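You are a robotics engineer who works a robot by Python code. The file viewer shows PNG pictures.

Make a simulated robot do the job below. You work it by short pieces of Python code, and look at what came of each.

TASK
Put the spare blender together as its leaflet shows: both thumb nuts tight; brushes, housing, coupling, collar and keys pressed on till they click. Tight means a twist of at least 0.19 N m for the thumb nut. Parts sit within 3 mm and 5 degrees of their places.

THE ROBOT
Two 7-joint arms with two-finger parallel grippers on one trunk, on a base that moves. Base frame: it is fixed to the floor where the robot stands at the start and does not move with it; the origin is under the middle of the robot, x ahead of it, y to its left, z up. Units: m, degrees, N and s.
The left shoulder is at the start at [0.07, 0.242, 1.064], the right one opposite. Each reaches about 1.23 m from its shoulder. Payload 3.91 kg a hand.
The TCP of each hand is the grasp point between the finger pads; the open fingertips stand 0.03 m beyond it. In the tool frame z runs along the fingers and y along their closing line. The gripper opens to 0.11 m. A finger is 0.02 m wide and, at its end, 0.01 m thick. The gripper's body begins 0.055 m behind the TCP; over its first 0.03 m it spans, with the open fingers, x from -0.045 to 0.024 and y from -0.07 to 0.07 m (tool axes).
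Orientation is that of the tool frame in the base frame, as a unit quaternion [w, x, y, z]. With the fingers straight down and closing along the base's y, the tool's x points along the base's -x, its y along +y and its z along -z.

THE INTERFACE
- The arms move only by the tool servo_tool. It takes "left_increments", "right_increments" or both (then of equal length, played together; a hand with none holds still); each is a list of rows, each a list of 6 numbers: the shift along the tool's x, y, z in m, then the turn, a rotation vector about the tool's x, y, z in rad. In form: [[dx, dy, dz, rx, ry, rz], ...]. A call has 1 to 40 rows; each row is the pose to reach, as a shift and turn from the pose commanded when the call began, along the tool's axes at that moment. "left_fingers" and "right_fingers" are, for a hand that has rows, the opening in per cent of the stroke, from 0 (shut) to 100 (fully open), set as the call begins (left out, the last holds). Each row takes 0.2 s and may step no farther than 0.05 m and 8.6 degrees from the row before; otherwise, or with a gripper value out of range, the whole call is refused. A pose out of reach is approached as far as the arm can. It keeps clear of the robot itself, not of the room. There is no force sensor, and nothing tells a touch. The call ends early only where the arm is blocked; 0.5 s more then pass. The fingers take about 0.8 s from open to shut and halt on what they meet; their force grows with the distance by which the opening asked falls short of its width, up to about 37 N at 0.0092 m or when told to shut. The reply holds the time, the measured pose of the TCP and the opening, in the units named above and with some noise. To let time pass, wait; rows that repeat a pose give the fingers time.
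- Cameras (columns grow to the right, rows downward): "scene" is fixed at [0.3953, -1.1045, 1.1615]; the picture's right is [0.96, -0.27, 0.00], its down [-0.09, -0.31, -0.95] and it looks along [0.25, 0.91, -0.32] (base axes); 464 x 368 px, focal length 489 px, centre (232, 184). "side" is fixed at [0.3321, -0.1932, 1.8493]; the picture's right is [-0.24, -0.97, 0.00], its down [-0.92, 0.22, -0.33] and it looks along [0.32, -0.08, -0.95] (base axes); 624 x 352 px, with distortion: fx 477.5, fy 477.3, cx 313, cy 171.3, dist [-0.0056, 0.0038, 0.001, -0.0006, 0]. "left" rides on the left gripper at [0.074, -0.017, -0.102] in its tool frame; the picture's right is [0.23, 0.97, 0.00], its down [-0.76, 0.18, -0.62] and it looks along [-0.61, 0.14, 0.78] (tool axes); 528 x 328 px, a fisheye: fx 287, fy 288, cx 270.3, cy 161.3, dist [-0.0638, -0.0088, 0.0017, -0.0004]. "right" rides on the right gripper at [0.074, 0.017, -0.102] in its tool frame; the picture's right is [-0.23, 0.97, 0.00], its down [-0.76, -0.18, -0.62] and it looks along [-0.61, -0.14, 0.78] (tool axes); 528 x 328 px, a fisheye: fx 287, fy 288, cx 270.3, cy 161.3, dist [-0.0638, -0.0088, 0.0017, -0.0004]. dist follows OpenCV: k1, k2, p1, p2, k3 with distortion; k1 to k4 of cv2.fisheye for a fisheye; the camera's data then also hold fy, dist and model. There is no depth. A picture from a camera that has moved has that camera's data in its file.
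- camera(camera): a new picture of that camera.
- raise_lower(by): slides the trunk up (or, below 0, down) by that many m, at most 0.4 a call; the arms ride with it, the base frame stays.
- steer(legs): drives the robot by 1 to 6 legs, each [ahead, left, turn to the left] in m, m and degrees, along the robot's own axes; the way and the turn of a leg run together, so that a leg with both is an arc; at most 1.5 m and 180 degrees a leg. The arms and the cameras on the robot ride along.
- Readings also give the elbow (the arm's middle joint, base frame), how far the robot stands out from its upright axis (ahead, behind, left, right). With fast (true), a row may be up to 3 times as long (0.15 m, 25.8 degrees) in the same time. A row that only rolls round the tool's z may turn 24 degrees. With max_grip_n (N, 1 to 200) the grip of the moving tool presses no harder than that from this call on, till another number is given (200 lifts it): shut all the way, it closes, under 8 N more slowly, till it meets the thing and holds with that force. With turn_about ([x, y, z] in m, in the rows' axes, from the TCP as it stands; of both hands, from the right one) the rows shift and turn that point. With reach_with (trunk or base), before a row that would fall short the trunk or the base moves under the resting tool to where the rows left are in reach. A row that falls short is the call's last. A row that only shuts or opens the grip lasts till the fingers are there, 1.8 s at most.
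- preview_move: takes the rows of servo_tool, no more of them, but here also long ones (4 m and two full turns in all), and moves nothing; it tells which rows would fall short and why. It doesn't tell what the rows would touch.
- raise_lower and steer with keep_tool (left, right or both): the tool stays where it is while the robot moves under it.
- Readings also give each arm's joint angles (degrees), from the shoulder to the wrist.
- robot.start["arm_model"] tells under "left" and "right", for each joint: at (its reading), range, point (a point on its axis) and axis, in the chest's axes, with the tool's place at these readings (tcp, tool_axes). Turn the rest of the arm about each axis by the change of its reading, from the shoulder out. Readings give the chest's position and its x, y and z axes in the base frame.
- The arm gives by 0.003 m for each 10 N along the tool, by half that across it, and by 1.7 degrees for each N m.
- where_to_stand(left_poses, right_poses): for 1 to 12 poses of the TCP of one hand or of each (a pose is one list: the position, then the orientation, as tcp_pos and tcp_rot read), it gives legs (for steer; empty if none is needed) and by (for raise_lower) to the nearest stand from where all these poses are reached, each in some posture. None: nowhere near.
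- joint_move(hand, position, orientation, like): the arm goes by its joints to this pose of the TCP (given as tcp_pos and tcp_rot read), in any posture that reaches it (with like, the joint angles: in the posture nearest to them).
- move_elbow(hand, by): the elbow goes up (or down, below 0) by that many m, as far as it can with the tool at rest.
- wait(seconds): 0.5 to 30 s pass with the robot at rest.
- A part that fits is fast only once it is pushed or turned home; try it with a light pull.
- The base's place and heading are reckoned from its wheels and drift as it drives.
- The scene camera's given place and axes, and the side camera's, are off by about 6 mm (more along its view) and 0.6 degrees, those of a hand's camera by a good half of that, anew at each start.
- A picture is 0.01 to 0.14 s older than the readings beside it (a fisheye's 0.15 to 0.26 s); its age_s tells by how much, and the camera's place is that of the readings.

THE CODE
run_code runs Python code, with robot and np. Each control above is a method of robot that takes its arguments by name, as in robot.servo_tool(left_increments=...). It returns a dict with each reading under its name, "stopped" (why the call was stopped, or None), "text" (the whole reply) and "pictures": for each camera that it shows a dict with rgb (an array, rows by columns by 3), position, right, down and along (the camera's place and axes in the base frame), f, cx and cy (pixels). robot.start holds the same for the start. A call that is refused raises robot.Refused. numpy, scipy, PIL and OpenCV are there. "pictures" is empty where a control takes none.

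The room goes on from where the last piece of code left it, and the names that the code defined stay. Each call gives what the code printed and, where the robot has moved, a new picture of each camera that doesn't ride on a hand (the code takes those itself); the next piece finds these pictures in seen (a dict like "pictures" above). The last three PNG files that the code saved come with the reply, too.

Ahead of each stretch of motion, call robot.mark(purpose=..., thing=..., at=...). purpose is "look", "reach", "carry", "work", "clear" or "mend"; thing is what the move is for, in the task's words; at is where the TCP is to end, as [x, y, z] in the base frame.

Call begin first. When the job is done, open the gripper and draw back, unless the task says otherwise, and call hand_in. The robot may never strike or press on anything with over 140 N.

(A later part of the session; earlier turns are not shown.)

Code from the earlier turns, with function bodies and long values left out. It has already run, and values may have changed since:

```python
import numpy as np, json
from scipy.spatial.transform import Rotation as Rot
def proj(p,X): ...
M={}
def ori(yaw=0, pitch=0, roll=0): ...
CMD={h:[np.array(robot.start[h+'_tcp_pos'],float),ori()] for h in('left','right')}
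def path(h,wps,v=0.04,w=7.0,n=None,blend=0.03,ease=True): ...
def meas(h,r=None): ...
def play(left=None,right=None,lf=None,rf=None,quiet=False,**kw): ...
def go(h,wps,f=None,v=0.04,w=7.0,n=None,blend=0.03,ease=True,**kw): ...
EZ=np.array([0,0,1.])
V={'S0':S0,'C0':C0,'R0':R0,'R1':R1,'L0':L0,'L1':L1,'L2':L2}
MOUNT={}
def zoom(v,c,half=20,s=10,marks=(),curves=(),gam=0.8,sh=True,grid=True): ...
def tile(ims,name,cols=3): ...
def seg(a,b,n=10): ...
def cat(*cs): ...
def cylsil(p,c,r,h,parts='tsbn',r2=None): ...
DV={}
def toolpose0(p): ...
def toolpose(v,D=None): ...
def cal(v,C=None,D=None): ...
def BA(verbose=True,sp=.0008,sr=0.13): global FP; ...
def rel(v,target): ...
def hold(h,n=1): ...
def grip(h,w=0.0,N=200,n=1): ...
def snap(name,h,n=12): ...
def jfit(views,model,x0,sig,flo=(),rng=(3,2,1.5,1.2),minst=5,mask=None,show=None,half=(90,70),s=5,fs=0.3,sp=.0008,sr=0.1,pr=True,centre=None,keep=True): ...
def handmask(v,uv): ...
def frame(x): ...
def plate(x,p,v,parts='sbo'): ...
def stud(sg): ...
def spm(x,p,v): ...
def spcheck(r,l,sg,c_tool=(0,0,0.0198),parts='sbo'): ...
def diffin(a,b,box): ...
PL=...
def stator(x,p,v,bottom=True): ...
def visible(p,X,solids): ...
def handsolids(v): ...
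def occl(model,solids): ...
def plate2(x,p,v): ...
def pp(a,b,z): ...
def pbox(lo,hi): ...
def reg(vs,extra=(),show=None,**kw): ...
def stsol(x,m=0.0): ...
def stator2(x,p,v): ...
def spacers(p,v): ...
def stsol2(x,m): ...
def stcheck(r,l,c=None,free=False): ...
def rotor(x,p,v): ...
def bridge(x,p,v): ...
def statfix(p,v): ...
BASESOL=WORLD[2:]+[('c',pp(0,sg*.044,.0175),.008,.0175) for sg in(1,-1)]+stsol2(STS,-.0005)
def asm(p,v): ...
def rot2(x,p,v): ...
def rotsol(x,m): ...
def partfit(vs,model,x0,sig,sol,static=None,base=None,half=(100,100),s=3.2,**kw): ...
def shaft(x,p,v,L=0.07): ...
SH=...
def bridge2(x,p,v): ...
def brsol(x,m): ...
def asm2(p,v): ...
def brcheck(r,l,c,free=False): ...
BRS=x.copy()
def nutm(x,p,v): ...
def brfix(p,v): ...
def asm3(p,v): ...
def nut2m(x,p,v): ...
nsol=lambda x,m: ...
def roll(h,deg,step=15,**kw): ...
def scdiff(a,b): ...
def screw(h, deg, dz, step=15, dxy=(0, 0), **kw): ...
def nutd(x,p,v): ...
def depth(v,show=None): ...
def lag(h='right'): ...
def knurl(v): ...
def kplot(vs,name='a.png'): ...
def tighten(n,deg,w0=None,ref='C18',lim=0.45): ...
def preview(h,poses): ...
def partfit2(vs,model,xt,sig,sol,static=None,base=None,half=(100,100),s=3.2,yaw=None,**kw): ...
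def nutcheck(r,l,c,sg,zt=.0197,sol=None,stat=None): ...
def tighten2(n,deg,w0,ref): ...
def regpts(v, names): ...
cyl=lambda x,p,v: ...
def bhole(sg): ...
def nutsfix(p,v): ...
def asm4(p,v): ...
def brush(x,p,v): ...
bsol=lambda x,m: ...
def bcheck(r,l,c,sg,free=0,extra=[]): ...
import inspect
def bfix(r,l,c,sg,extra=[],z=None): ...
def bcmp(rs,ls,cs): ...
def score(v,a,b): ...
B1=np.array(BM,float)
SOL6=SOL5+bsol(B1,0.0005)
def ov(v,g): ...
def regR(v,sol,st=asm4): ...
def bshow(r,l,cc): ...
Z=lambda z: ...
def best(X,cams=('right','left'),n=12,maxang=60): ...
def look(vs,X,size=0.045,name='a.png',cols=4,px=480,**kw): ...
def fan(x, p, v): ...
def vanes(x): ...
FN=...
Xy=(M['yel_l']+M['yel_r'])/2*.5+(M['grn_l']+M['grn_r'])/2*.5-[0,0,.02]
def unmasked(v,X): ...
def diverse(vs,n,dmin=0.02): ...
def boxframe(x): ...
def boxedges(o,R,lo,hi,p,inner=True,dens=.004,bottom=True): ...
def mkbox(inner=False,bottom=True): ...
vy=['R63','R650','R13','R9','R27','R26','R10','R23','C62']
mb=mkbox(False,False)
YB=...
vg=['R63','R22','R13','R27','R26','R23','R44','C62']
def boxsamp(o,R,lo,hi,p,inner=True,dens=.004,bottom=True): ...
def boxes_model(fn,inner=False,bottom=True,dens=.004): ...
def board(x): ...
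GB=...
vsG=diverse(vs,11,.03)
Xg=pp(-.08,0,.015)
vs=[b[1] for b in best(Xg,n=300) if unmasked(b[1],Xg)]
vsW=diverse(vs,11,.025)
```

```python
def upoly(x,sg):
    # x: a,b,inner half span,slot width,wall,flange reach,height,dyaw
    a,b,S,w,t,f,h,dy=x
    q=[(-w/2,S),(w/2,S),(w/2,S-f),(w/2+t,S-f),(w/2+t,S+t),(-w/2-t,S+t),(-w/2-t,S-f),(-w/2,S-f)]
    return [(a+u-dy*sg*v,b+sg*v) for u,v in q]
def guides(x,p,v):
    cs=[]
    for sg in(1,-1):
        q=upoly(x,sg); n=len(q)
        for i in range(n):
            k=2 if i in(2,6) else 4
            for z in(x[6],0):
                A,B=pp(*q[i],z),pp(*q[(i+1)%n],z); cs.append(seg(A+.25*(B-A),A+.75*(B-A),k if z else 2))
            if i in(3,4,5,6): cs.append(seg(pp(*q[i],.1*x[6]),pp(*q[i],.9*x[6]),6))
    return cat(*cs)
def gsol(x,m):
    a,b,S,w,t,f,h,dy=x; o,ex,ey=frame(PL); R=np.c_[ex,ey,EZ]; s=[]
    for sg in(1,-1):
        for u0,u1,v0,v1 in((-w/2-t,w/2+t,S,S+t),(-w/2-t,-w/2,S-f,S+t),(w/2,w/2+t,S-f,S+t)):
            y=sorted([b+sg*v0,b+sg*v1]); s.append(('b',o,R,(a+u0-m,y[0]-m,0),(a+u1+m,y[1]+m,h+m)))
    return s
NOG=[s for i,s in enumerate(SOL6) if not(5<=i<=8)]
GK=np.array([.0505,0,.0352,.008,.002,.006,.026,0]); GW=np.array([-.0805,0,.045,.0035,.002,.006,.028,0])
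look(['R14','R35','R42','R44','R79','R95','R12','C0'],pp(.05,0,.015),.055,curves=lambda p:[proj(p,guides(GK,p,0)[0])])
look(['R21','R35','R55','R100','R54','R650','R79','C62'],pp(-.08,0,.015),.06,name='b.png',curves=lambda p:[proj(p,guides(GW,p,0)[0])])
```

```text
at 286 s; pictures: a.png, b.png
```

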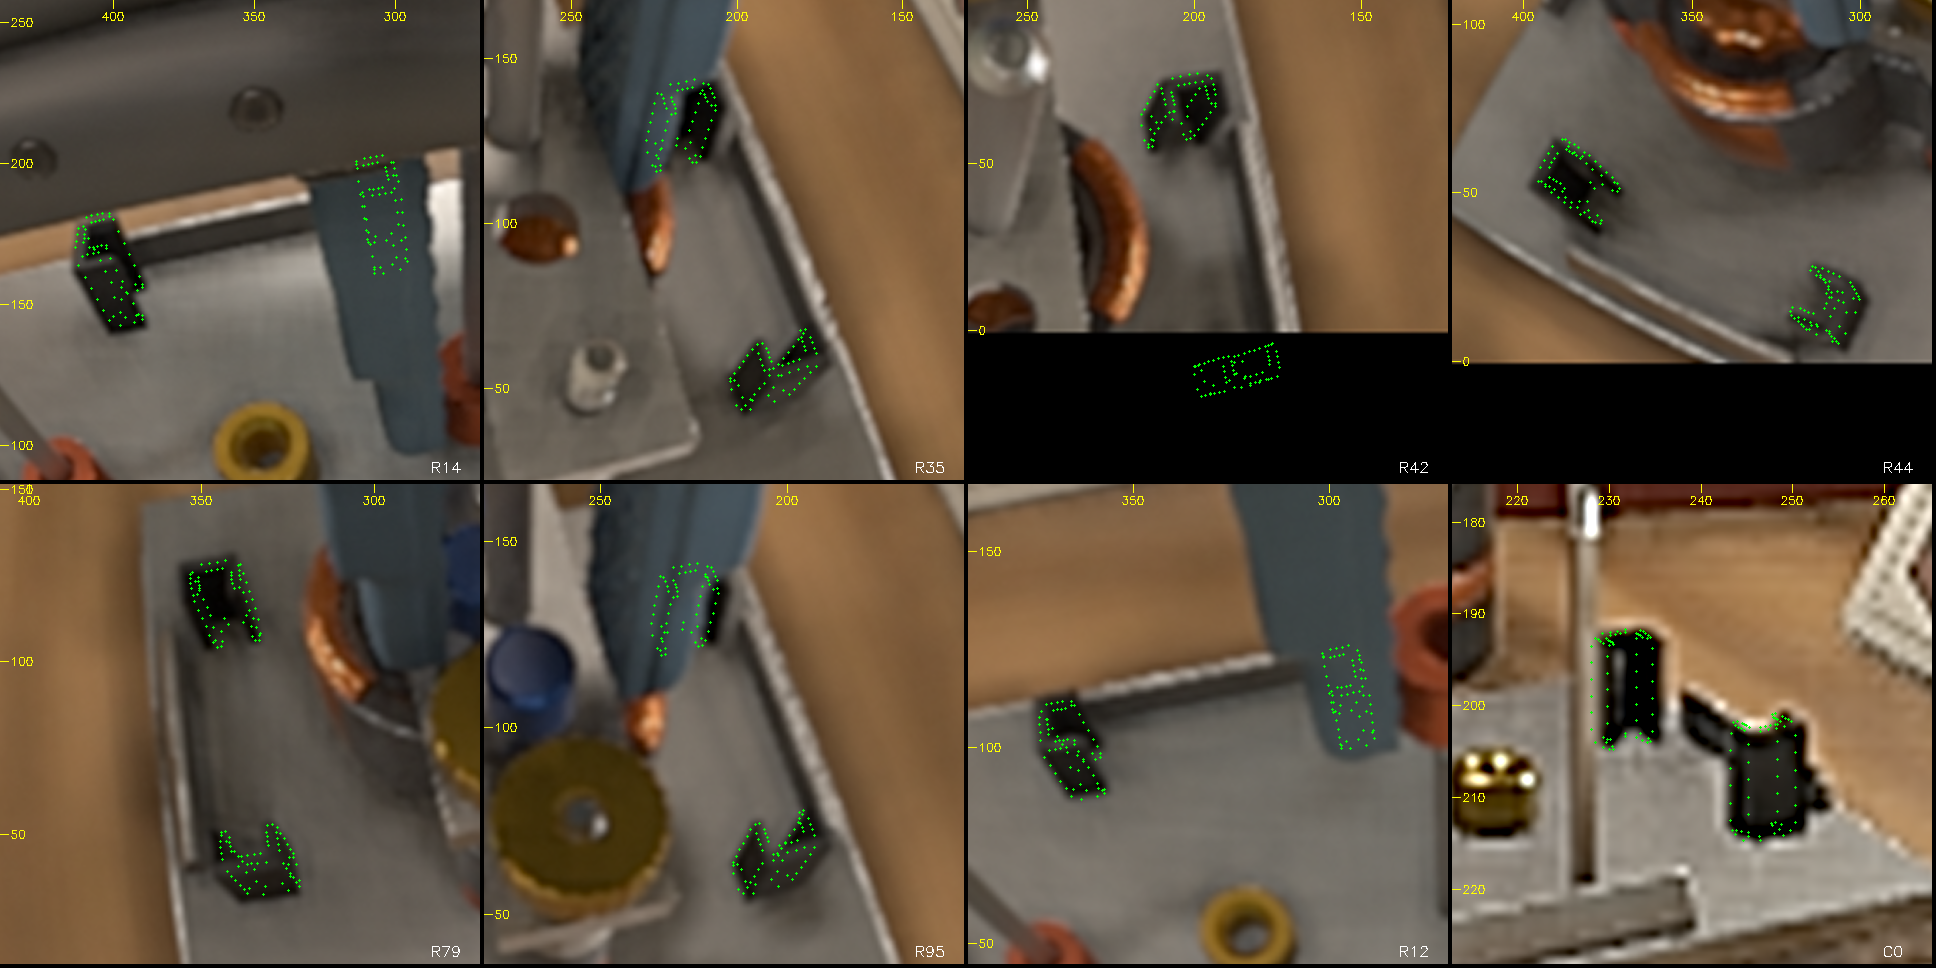

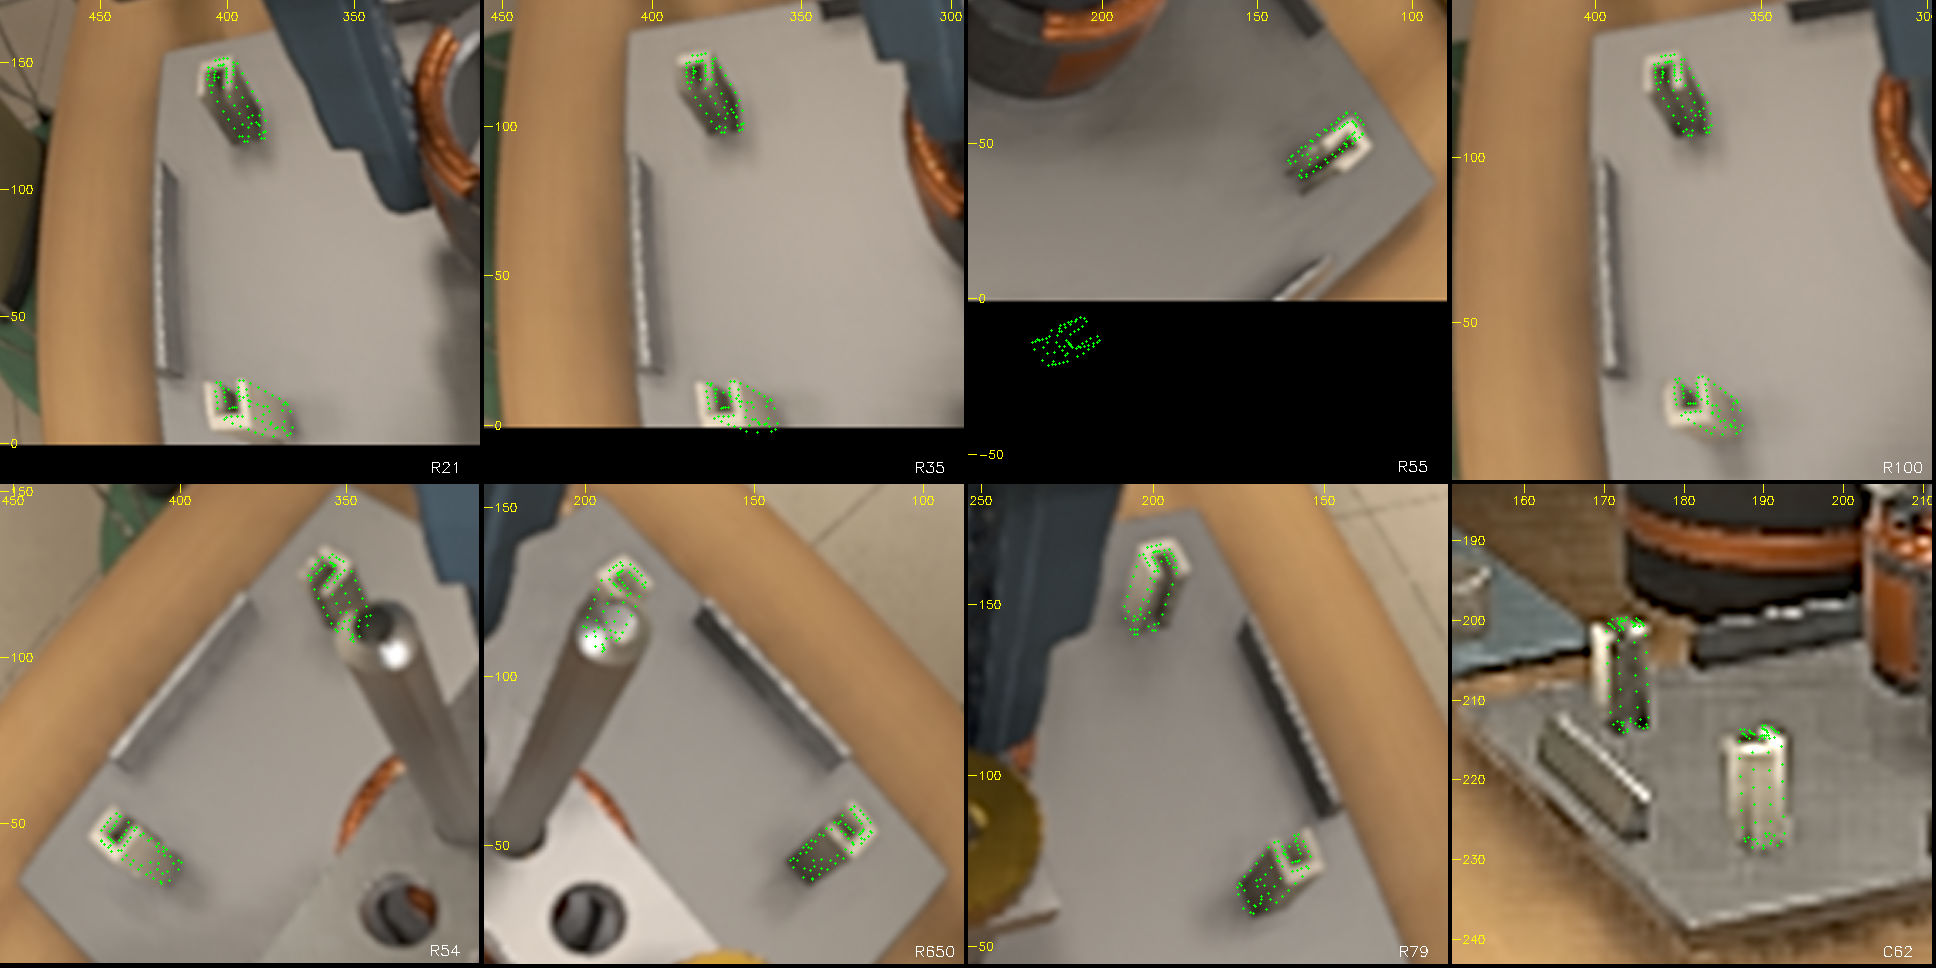

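```python
def fitg(G,vs,extra=[]):
    def mk(G):
        ms={v:occl(guides,gsol(G,-.0003)+NOG+extra+(handsolids(v) if V[v]['cam'] in MOUNT else [])) for v in vs}
        return lambda x,p,v:ms[v](x,p,v)
    for rg in((2.5,2,1.5),(1.5,1.2,1.2)):
        G=jfit(vs,mk(G),G,[.002,.001,.001,.001,.001,.001,.002,.005],flo=[],mask=handmask,rng=rg,minst=5)
    return G
vk=[v for v in['R14','R35','R42','R44','R79','R95','R12','R85','R78','R89','R18','R21'] if v in DV]+['C0']
vw=[v for v in['R21','R35','R100','R79','R34','R63','R85','R95','R78','R89','R42','R44'] if v in DV]+['C62','C0']
print(vk,vw)
GK=fitg(np.array([.0512,0,.0355,.0085,.0025,.006,.025,0]),vk); GW=fitg(np.array([-.0815,0,.0453,.0038,.0027,.006,.027,0]),vw)
def gcv(G): return lambda p:[proj(p,(lambda X:X[visible(p,X,gsol(G,-.0003))])(guides(G,p,0)[0]))]
look(['R14','R35','R42','R44','R79','R95','R12','C0'],pp(.05,0,.015),.055,curves=gcv(GK))
look(['R21','R35','R95','R100','R63','R85','R79','C62'],pp(-.08,0,.015),.06,name='b.png',curves=gcv(GW))
```

```text
['R35', 'R42', 'R44', 'R79', 'R95', 'R12', 'R85', 'R78', 'R89', 'R18', 'R21', 'C0'] ['R21', 'R35', 'R100', 'R79', 'R63', 'R85', 'R95', 'R78', 'R89', 'R42', 'R44', 'C62', 'C0']
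fit [0.05181, 0.00027, 0.03609, 0.00871, 0.00285, 0.00766, 0.02623, 0.00841] sd [0.04, 0.05, 0.1, 0.16, 0.08, 0.12, 0.13, 1.16] [('R35', 45, 0.12), ('R42', 21, 0.43), ('R44', 79, 0.38), ('R79', 89, 0.18), ('R95', 34, 0.31), ('R12', 18, 0.15), ('R85', 83, 0.27), ('R78', 85, 0.22), ('R89', 41, 0.14), ('R18', 49, 0.35), ('R21', 40, 0.22), ('C0', 66, 0.32)]
fit [0.05181, 0.00028, 0.03614, 0.00884, 0.0028, 0.00768, 0.02636, 0.00932] sd [0.04, 0.05, 0.1, 0.16, 0.08, 0.12, 0.14, 1.16] [('R35', 40, 0.1), ('R42', 19, 0.4), ('R44', 68, 0.31), ('R79', 85, 0.18), ('R95', 32, 0.28), ('R12', 18, 0.14), ('R85', 79, 0.25), ('R78', 84, 0.21), ('R89', 39, 0.16), ('R18', 47, 0.34), ('R21', 38, 0.2), ('C0', 64, 0.33)]
fit [-0.08235, -0.00017, 0.04588, 0.00442, 0.00306, 0.00749, 0.0262, 0.00575] sd [0.04, 0.04, 0.05, 0.1, 0.05, 0.08, 0.08, 0.77] [('R21', 80, 0.29), ('R35', 80, 0.28), ('R100', 90, 0.34), ('R79', 92, 0.34), ('R63', 43, 0.36), ('R85', 91, 0.35), ('R95', 90, 0.29), ('R78', 94, 0.33), ('R89', 90, 0.28), ('R42', 13, 0.61), ('R44', 0, None), ('C62', 98, 0.31), ('C0', 99, 0.35)]
fit [-0.08237, -0.00018, 0.04589, 0.00452, 0.00307, 0.00749, 0.02623, 0.0059] sd [0.04, 0.04, 0.05, 0.1, 0.05, 0.08, 0.08, 0.76] [('R21', 75, 0.27), ('R35', 77, 0.3), ('R100', 93, 0.34), ('R79', 89, 0.3), ('R63', 43, 0.33), ('R85', 87, 0.32), ('R95', 92, 0.28), ('R78', 89, 0.32), ('R89', 91, 0.28), ('R42', 6, 0.59), ('R44', 0, None), ('C62', 97, 0.29), ('C0', 92, 0.33)]
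at 286 s; pictures: a.png, b.png
```

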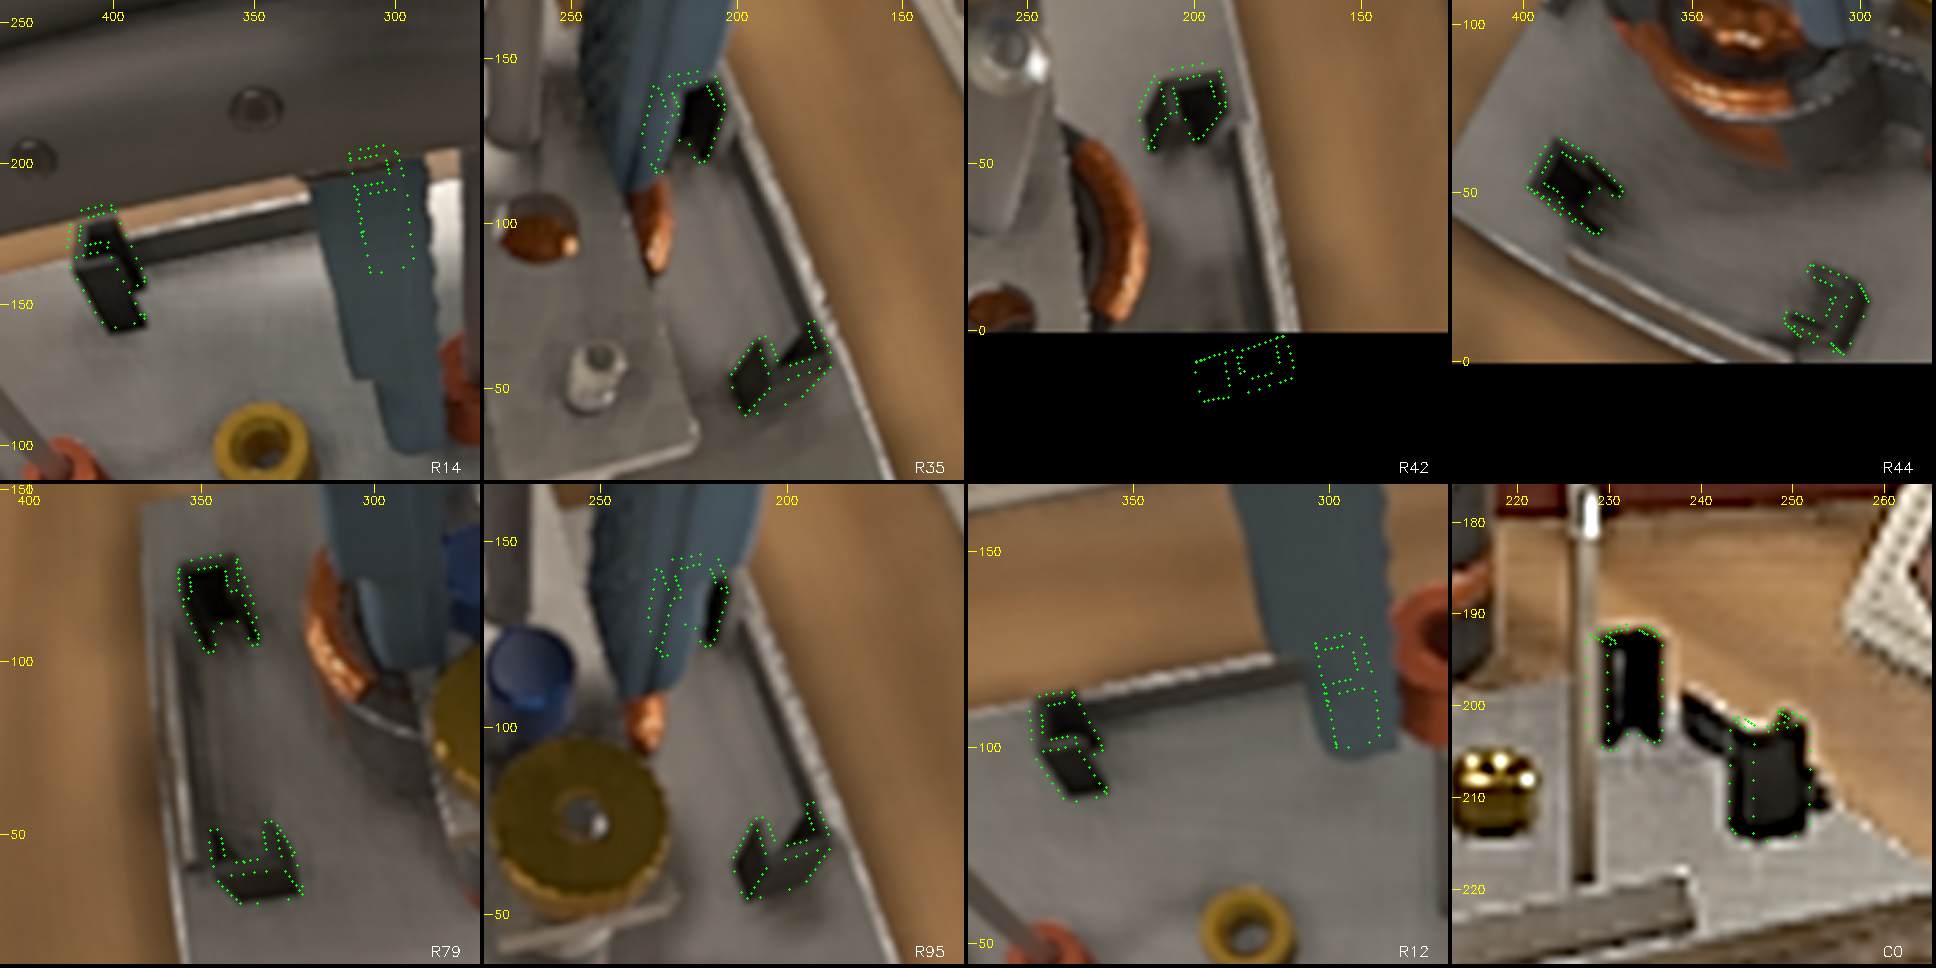

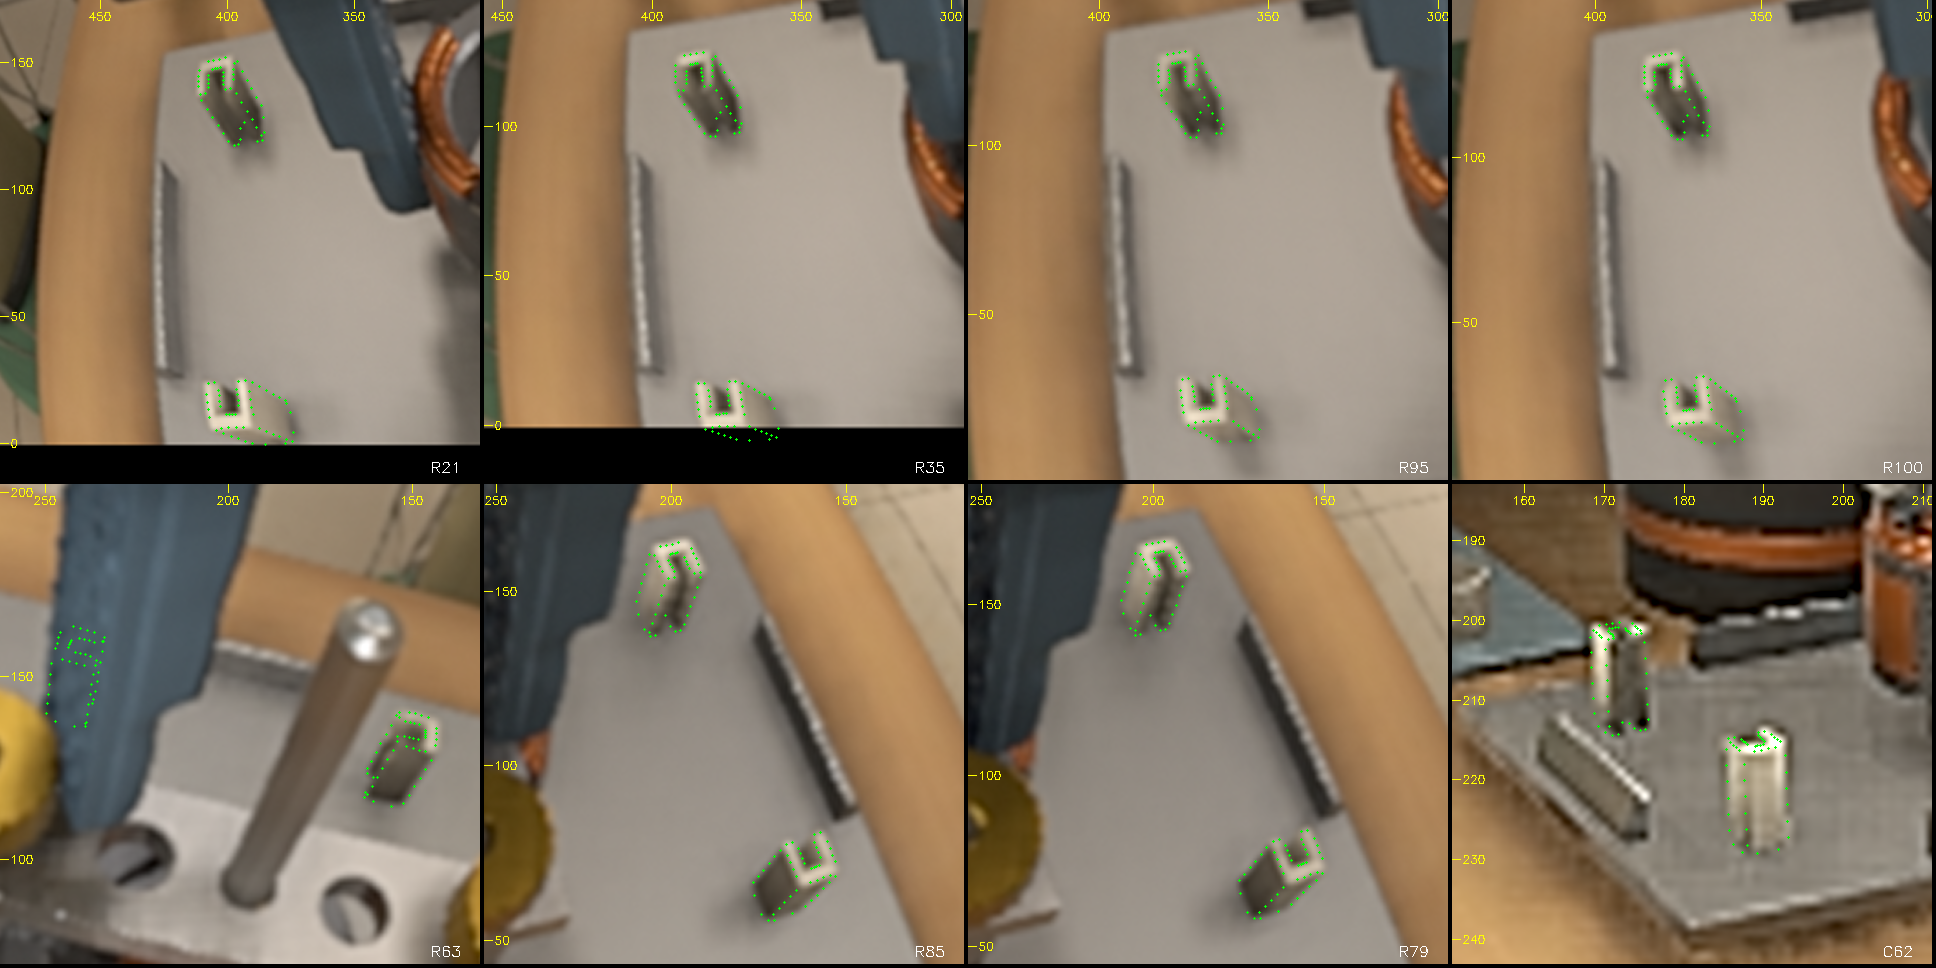

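```python
B2=B1.copy(); B2[:3]=bhole(-1)+[0,0,.0113]; SOL7=NOG+bsol(B2,.0005)+gsol(GK,.0005)+gsol(GW,.0005)
p0=CMD['right'][0].copy(); R_=CMD['right'][1]; RF=ori(12.6)
tg=np.array([FN[0]-.0007,FN[1]+.0013,0.8335])
wps=[(np.array([p0[0],p0[1],0.995]),R_),(np.array([tg[0]-.01,tg[1]+.04,0.93]),ori(20)),(tg+[0,0,.04],RF),(tg,RF)]
ps=path('right',wps,v=0.035,w=8,blend=0.025)
print(len(ps))
if preview('right',ps):
    robot.mark(purpose='reach',thing='fan',at=tg.tolist())
    play(right=[(p0+[0,0,.001],R_),(p0+[0,0,.004],R_)]+ps,rf=0.072)
snap('R104','right'); snap('C63','scene'); snap('L76','left')
ims=[]
x=jfit(['R104','C63'],occl(fan,handsolids('R104')),FN,[.001,.001,.0003]+[0]*8,flo=['R104'],mask=handmask,show=ims,half=70,s=4,centre=FN[:3])
t,R=toolpose('R104'); print('in tool',R.T@(x[:3]-t))
ims+=[zoom(v,proj(cal(v),pp(0,0,.09)),35,8) for v in('L76','C63')]
tile(ims,'a.png',2)
```

```text
18
every row is in reach
right t=290.5 pos [ 0.722  -0.5617  0.8321] err mm [-0.2 -0.2 -1.4] ypr [12.74 -0.09  0.24] rerr [0.22 0.14 0.14] w 0.0726 q [-41.0, 122.6, 17.8, 101.1, 111.3, -59.7, 9.1] 
R104 cam-tcp [ 0.7219 -0.5627  0.8326] [12.9  -0.06  0.23] read [ 0.722  -0.5617  0.8321] [12.74 -0.09  0.24]
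L76 cam-tcp [ 0.5197 -0.0277  0.9304] [-56.62  40.16   0.16] read [ 0.5204 -0.0256  0.9302] [-56.52  40.07   0.31]
fit [0.7229, -0.56288, 0.81779, 0.00785, 0.00439, 0.02891, 0.00983, 0.002, 0.028, 0.20944, 0.00149] sd [0.26, 0.38, 0.23] [('R104', 81, 0.25), ('C63', 62, 0.27)]
   R104 tcp [ 0.7218 -0.5623  0.8316] [12.82 -0.08  0.24] sd [0.28 0.38 0.3 ] -cam [-0.1  0.4 -0.9] -read [-0.2 -0.6 -0.5] -cmd [-0.4 -0.8 -1.9]
in tool [-0.0009 -0.0008  0.0138]
at 291 s; pictures: scene, side, a.png
```

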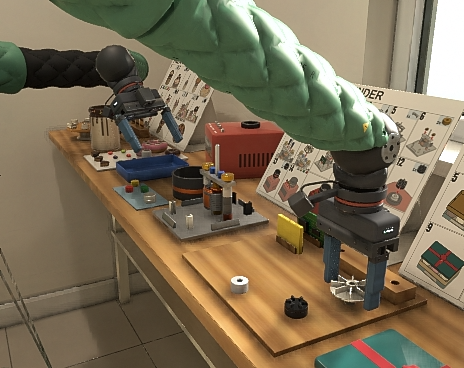

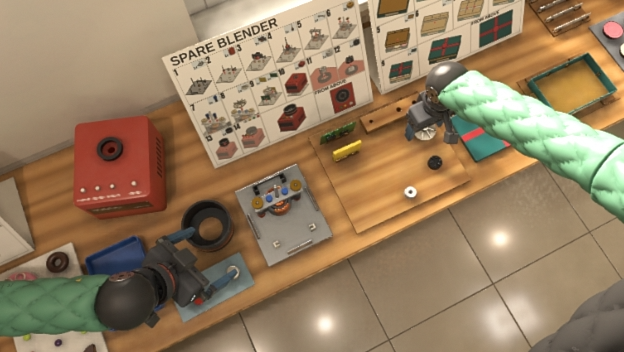

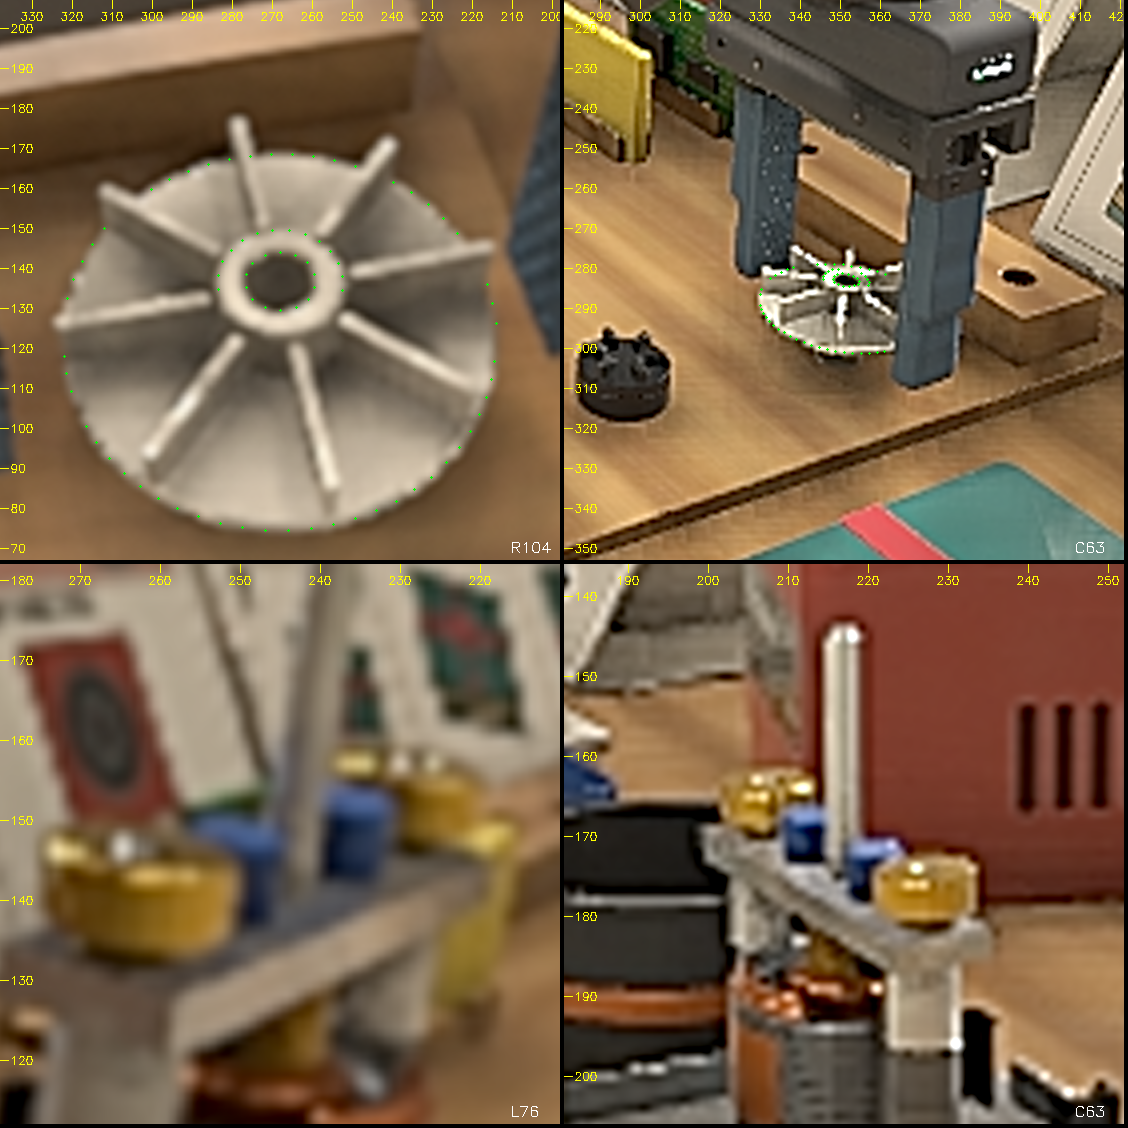

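```python
robot.mark(purpose='reach',thing='fan',at=CMD['right'][0].tolist())
grip('right',0.0,15)
snap('R105','right'); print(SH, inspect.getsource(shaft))
RF2=ori(-30); p0=CMD['right'][0].copy()
tip=np.array(SH[:3]) if abs(SH[2]-.9369)<.002 else np.array([.6229,-.1897,.9369])
hv=tip+[0,0,.0438+.006]-RF2@np.array([-.0009,0,0])-[.0007,-.0014,-.0008]
wps=[(p0+[0,0,.05],RF),(np.array([.665,-.33,1.0]),ori(-18)),(hv+[0,0,.012],RF2),(hv,RF2)]
ps=path('right',wps,v=0.035,w=7,blend=0.03)
if preview('right',ps):
    robot.mark(purpose='carry',thing='fan',at=hv.tolist())
    play(right=ps)
snap('R106','right'); snap('C64','scene'); snap('L77','left')
look(['R106','L77','C64'],tip+[0,0,.012],.04,cols=3,px=620)
```

```text
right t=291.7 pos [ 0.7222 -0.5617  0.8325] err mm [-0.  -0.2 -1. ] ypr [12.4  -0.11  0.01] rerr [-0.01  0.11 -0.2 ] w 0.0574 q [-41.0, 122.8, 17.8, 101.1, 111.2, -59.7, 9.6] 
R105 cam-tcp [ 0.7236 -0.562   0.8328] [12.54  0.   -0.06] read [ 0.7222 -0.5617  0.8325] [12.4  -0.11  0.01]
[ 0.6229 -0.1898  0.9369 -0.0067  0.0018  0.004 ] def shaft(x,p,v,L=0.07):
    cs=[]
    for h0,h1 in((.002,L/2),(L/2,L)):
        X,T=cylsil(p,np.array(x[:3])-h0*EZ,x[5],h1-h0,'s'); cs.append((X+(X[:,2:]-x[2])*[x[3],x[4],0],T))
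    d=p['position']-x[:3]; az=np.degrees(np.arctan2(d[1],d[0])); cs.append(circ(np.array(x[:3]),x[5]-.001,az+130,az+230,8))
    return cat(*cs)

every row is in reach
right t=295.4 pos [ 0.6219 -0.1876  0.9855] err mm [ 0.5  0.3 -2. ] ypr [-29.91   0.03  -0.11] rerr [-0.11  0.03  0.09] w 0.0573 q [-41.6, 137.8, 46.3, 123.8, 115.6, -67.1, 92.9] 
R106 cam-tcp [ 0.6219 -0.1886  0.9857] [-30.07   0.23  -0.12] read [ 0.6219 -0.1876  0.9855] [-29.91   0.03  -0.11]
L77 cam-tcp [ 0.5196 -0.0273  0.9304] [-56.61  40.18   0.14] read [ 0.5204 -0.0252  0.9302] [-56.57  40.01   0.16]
at 295 s; pictures: scene, side, a.png
```

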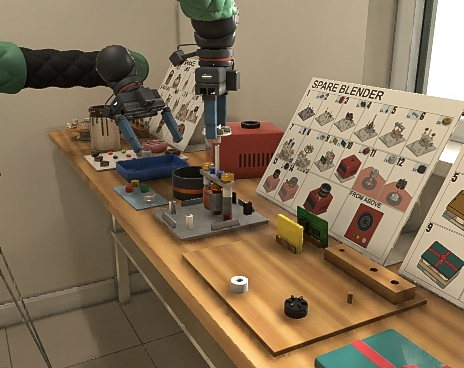

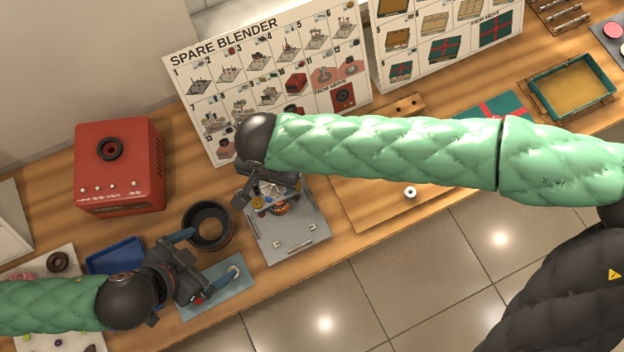

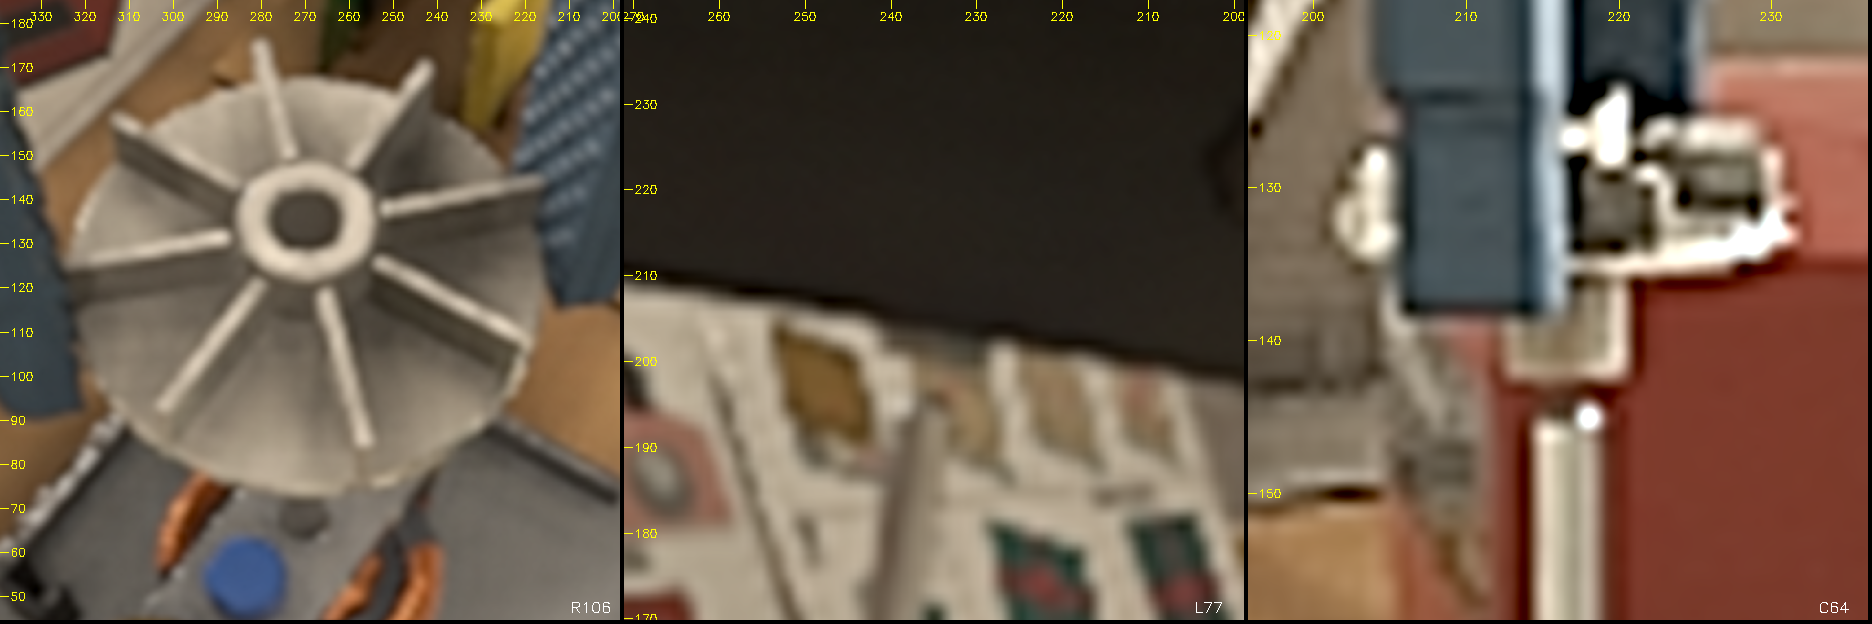

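```python
def tilt(X,T,c,tx,ty):
    R=Rot.from_rotvec([-ty,tx,0]).as_matrix(); return c+(X-c)@R.T,T@R.T
def fan2(x,p,v):
    # x: hub top(3), tilt x, tilt y, total length, shaft tip x, y
    y=FN.copy(); y[:3]=x[:3]; c=np.array(x[:3])
    X,T=cat(fan(y,p,v),cylsil(p,c-.012*EZ,FN[3],x[5]-.012,'sb'))
    X,T=tilt(X,T,c,x[3],x[4])
    s=np.array(SH); s[:2]=x[6:8]; s[3:5]=(s[:2]-(SH[:2]-.064*SH[3:5]))/.064
    return cat((X,T),shaft(s,p,v,L=.04))
def fsol(x,m):
    c=np.array(x[:3]); return [('c',c+[0,0,m],FN[3]+m,x[5]+2*m),('c',c-[0,0,FN[6]-m],FN[5]+m,.002+m)]
def brfix2(p,v): return cat(*[cylsil(p,b[:3],b[3],b[4],'tsb') for b in(B1,B2)])
def asm5(p,v): return cat(plate2(PL,p,v),nutsfix(p,v),brfix2(p,v),guides(GK,p,v),guides(GW,p,v),brfix(p,v) if len(inspect.signature(brfix).parameters)==2 else brfix(BRS,p,v))
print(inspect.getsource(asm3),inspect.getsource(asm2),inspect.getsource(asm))
SOL7=NOG+bsol(B2,-.0005)+gsol(GK,-.0003)+gsol(GW,-.0003)
def asm5(p,v): return cat(asm(p,v),brfix(p,v),nutsfix(p,v),brfix2(p,v),guides(GK,p,v),guides(GW,p,v))
```

```text
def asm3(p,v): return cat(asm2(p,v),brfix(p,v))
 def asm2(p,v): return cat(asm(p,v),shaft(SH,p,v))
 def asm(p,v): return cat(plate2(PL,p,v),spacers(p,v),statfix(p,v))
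at 295 s; pictures: none, as the robot has not moved
```

```python
def lmask(v,uv):
    ok=handmask(v,uv)
    return ok
def fcheck(r,l,c,x0,sig):
    x,xt=partfit2([r,l,c],fan2,x0,sig,fsol,static=asm5,base=SOL7,half=(55,55),s=5.8)
    b=x[:3]-x[5]*np.array([x[3],x[4],1]); print('in tool',xt[:3],'stem to tip',((np.r_[x[6:8],SH[2]]-b)*1e3).round(2),'stem gap to bridge %.2f'%((b[2]-BRS[2])*1e3),'tilt',np.degrees(x[3:5]).round(2)); return x,xt
FX=np.array([-.0005,0,.0145,0,0,.030,SH[0],SH[1]])
x,xt=fcheck('R106','L77','C64',FX,[.001,.0004,.001,.015,.015,.002,.0005,.0005])
```

```text
fit [-0.00059, 0.00022, 0.01409, -0.00887, 0.00861, 0.03238, 0.62285, -0.18943] sd [0.14, 0.08, 0.24, 5.68, 5.57, 0.37, 0.2, 0.34] [('R106', 363, 0.26), ('L77', 480, 0.29), ('C64', 658, 0.27)]
   R106 tcp [ 0.6216 -0.1881  0.9878] [-30.01  -0.01  -0.25] sd [0.16 0.17 0.22] -cam [-0.2  0.5  2.1] -read [-0.3 -0.5  2.3] -cmd [ 0.2 -0.2  0.3]
   L77 tcp [ 0.5197 -0.0262  0.9296] [-56.46  40.06   0.08] sd [0.28 0.25 0.25] -cam [ 0.1  1.1 -0.8] -read [-0.7 -1.  -0.6] -cmd [-0.7 -0.6 -1.8]
in tool [-0.0006  0.0002  0.0141] stem to tip [ 0.35 -0.88 -4.43] stem gap to bridge 68.00 tilt [-0.51  0.49]
at 295 s; pictures: a.png
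```

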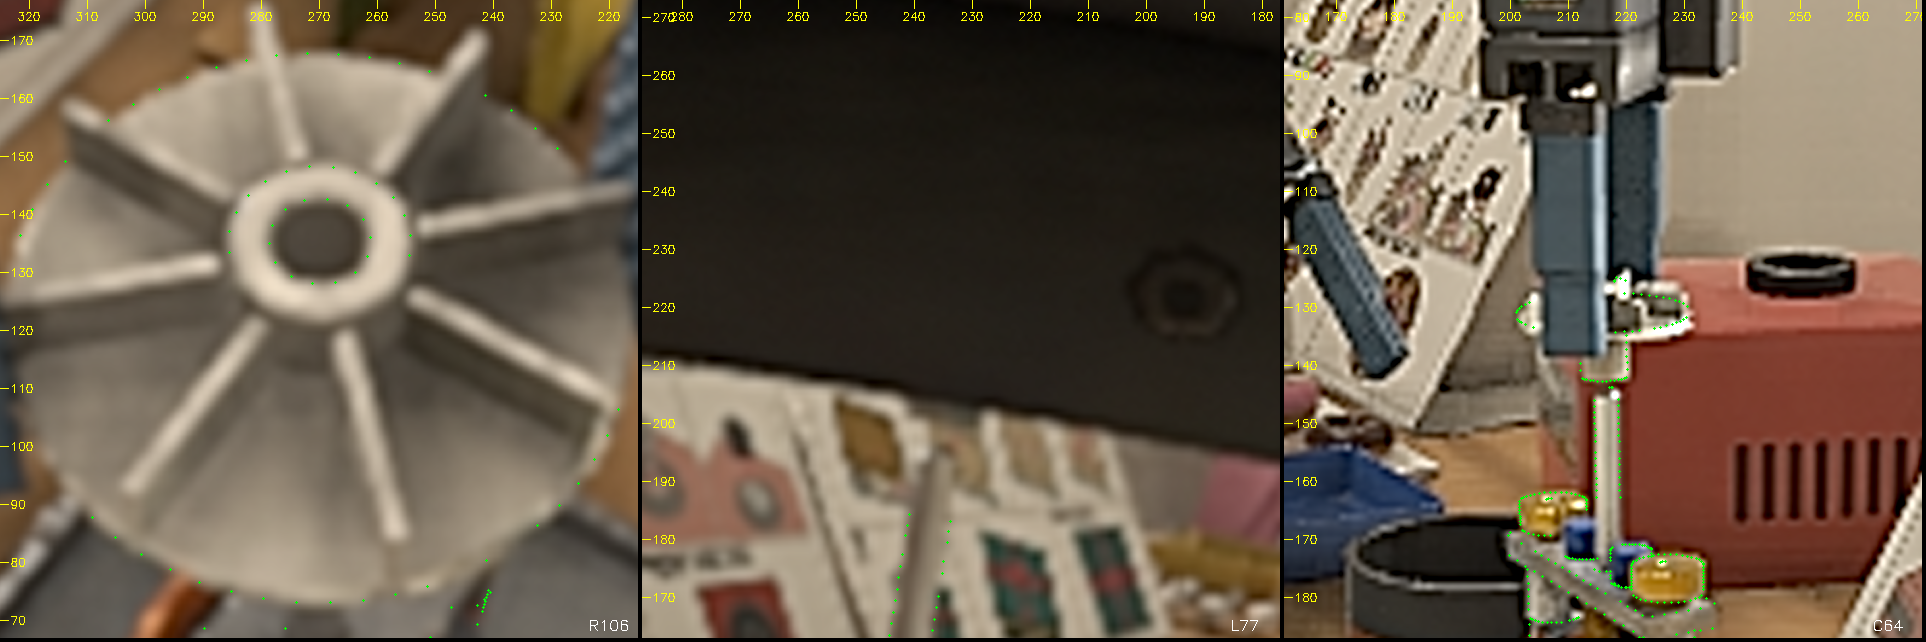

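```python
p1=CMD['right'][0]+[.0004,-.0009,0]; Z=lambda dz:(p1+[0,0,dz],RF2)
robot.mark(purpose='carry',thing='fan',at=Z(-.068)[0].tolist())
play(right=[Z(-.001),Z(-.004),Z(-.008),Z(-.012)])
if meas('right')[0][2]-Z(-.012)[0][2]<.002:
    snap('R107','right',4)
    go('right',[(p1+[.0002,.0002,-.064],RF2)],n=6)
snap('R108','right'); snap('C65','scene'); snap('L78','left')
x,xt=fcheck('R108','L78','C65',xt,[.0007,.0004,.001,.015,.015,.001,.0005,.0005])
```

```text
right t=296.4 pos [ 0.6235 -0.1891  0.974 ] err mm [ 1.7 -0.3 -1.5] ypr [-29.91  -0.08  -0.14] rerr [-0.08  0.14  0.09] w 0.0573 q [-42.3, 138.0, 45.6, 124.0, 114.6, -66.0, 93.2] 
R107 cam-tcp [ 0.6229 -0.1901  0.9742] [-30.03   0.22  -0.06] read [ 0.6235 -0.1891  0.974 ] [-29.91  -0.08  -0.14]
right t=298.0 pos [ 0.6231 -0.1887  0.9221] err mm [ 1.1 -0.1 -1.4] ypr [-29.91   0.03  -0.11] rerr [-0.11  0.03  0.09] w 0.0573 q [-45.9, 138.8, 43.6, 124.9, 110.0, -62.0, 95.5] 
R108 cam-tcp [ 0.6222 -0.1893  0.9225] [-30.     0.24   0.02] read [ 0.6231 -0.1887  0.9221] [-29.91   0.03  -0.11]
L78 cam-tcp [ 0.5196 -0.0272  0.9305] [-56.61  40.19   0.14] read [ 0.5204 -0.0251  0.9302] [-56.57  40.01   0.16]
fit [-0.00095, 2e-05, 0.01522, -0.01798, 0.01599, 0.0307, 0.62295, -0.18963] sd [0.13, 0.1, 0.19, 4.6, 5.07, 0.47, 0.15, 0.2] [('R108', 326, 0.26), ('L78', 486, 0.32), ('C65', 591, 0.32)]
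   R108 tcp [ 0.6226 -0.1895  0.9233] [-30.02   0.15  -0.18] sd [0.1  0.09 0.16] -cam [ 0.5 -0.2  0.8] -read [-0.5 -0.8  1.2] -cmd [ 0.7 -0.8 -0.2]
   L78 tcp [ 0.5198 -0.0261  0.9296] [-56.4   40.05   0.04] sd [0.27 0.26 0.24] -cam [ 0.2  1.1 -0.9] -read [-0.6 -1.  -0.6] -cmd [-0.6 -0.5 -1.8]
in tool [-0.0009  0.      0.0152] stem to tip [-1.08  0.85 59.54] stem gap to bridge 4.03 tilt [-1.03  0.92]
at 298 s; pictures: scene, side, a.png
```

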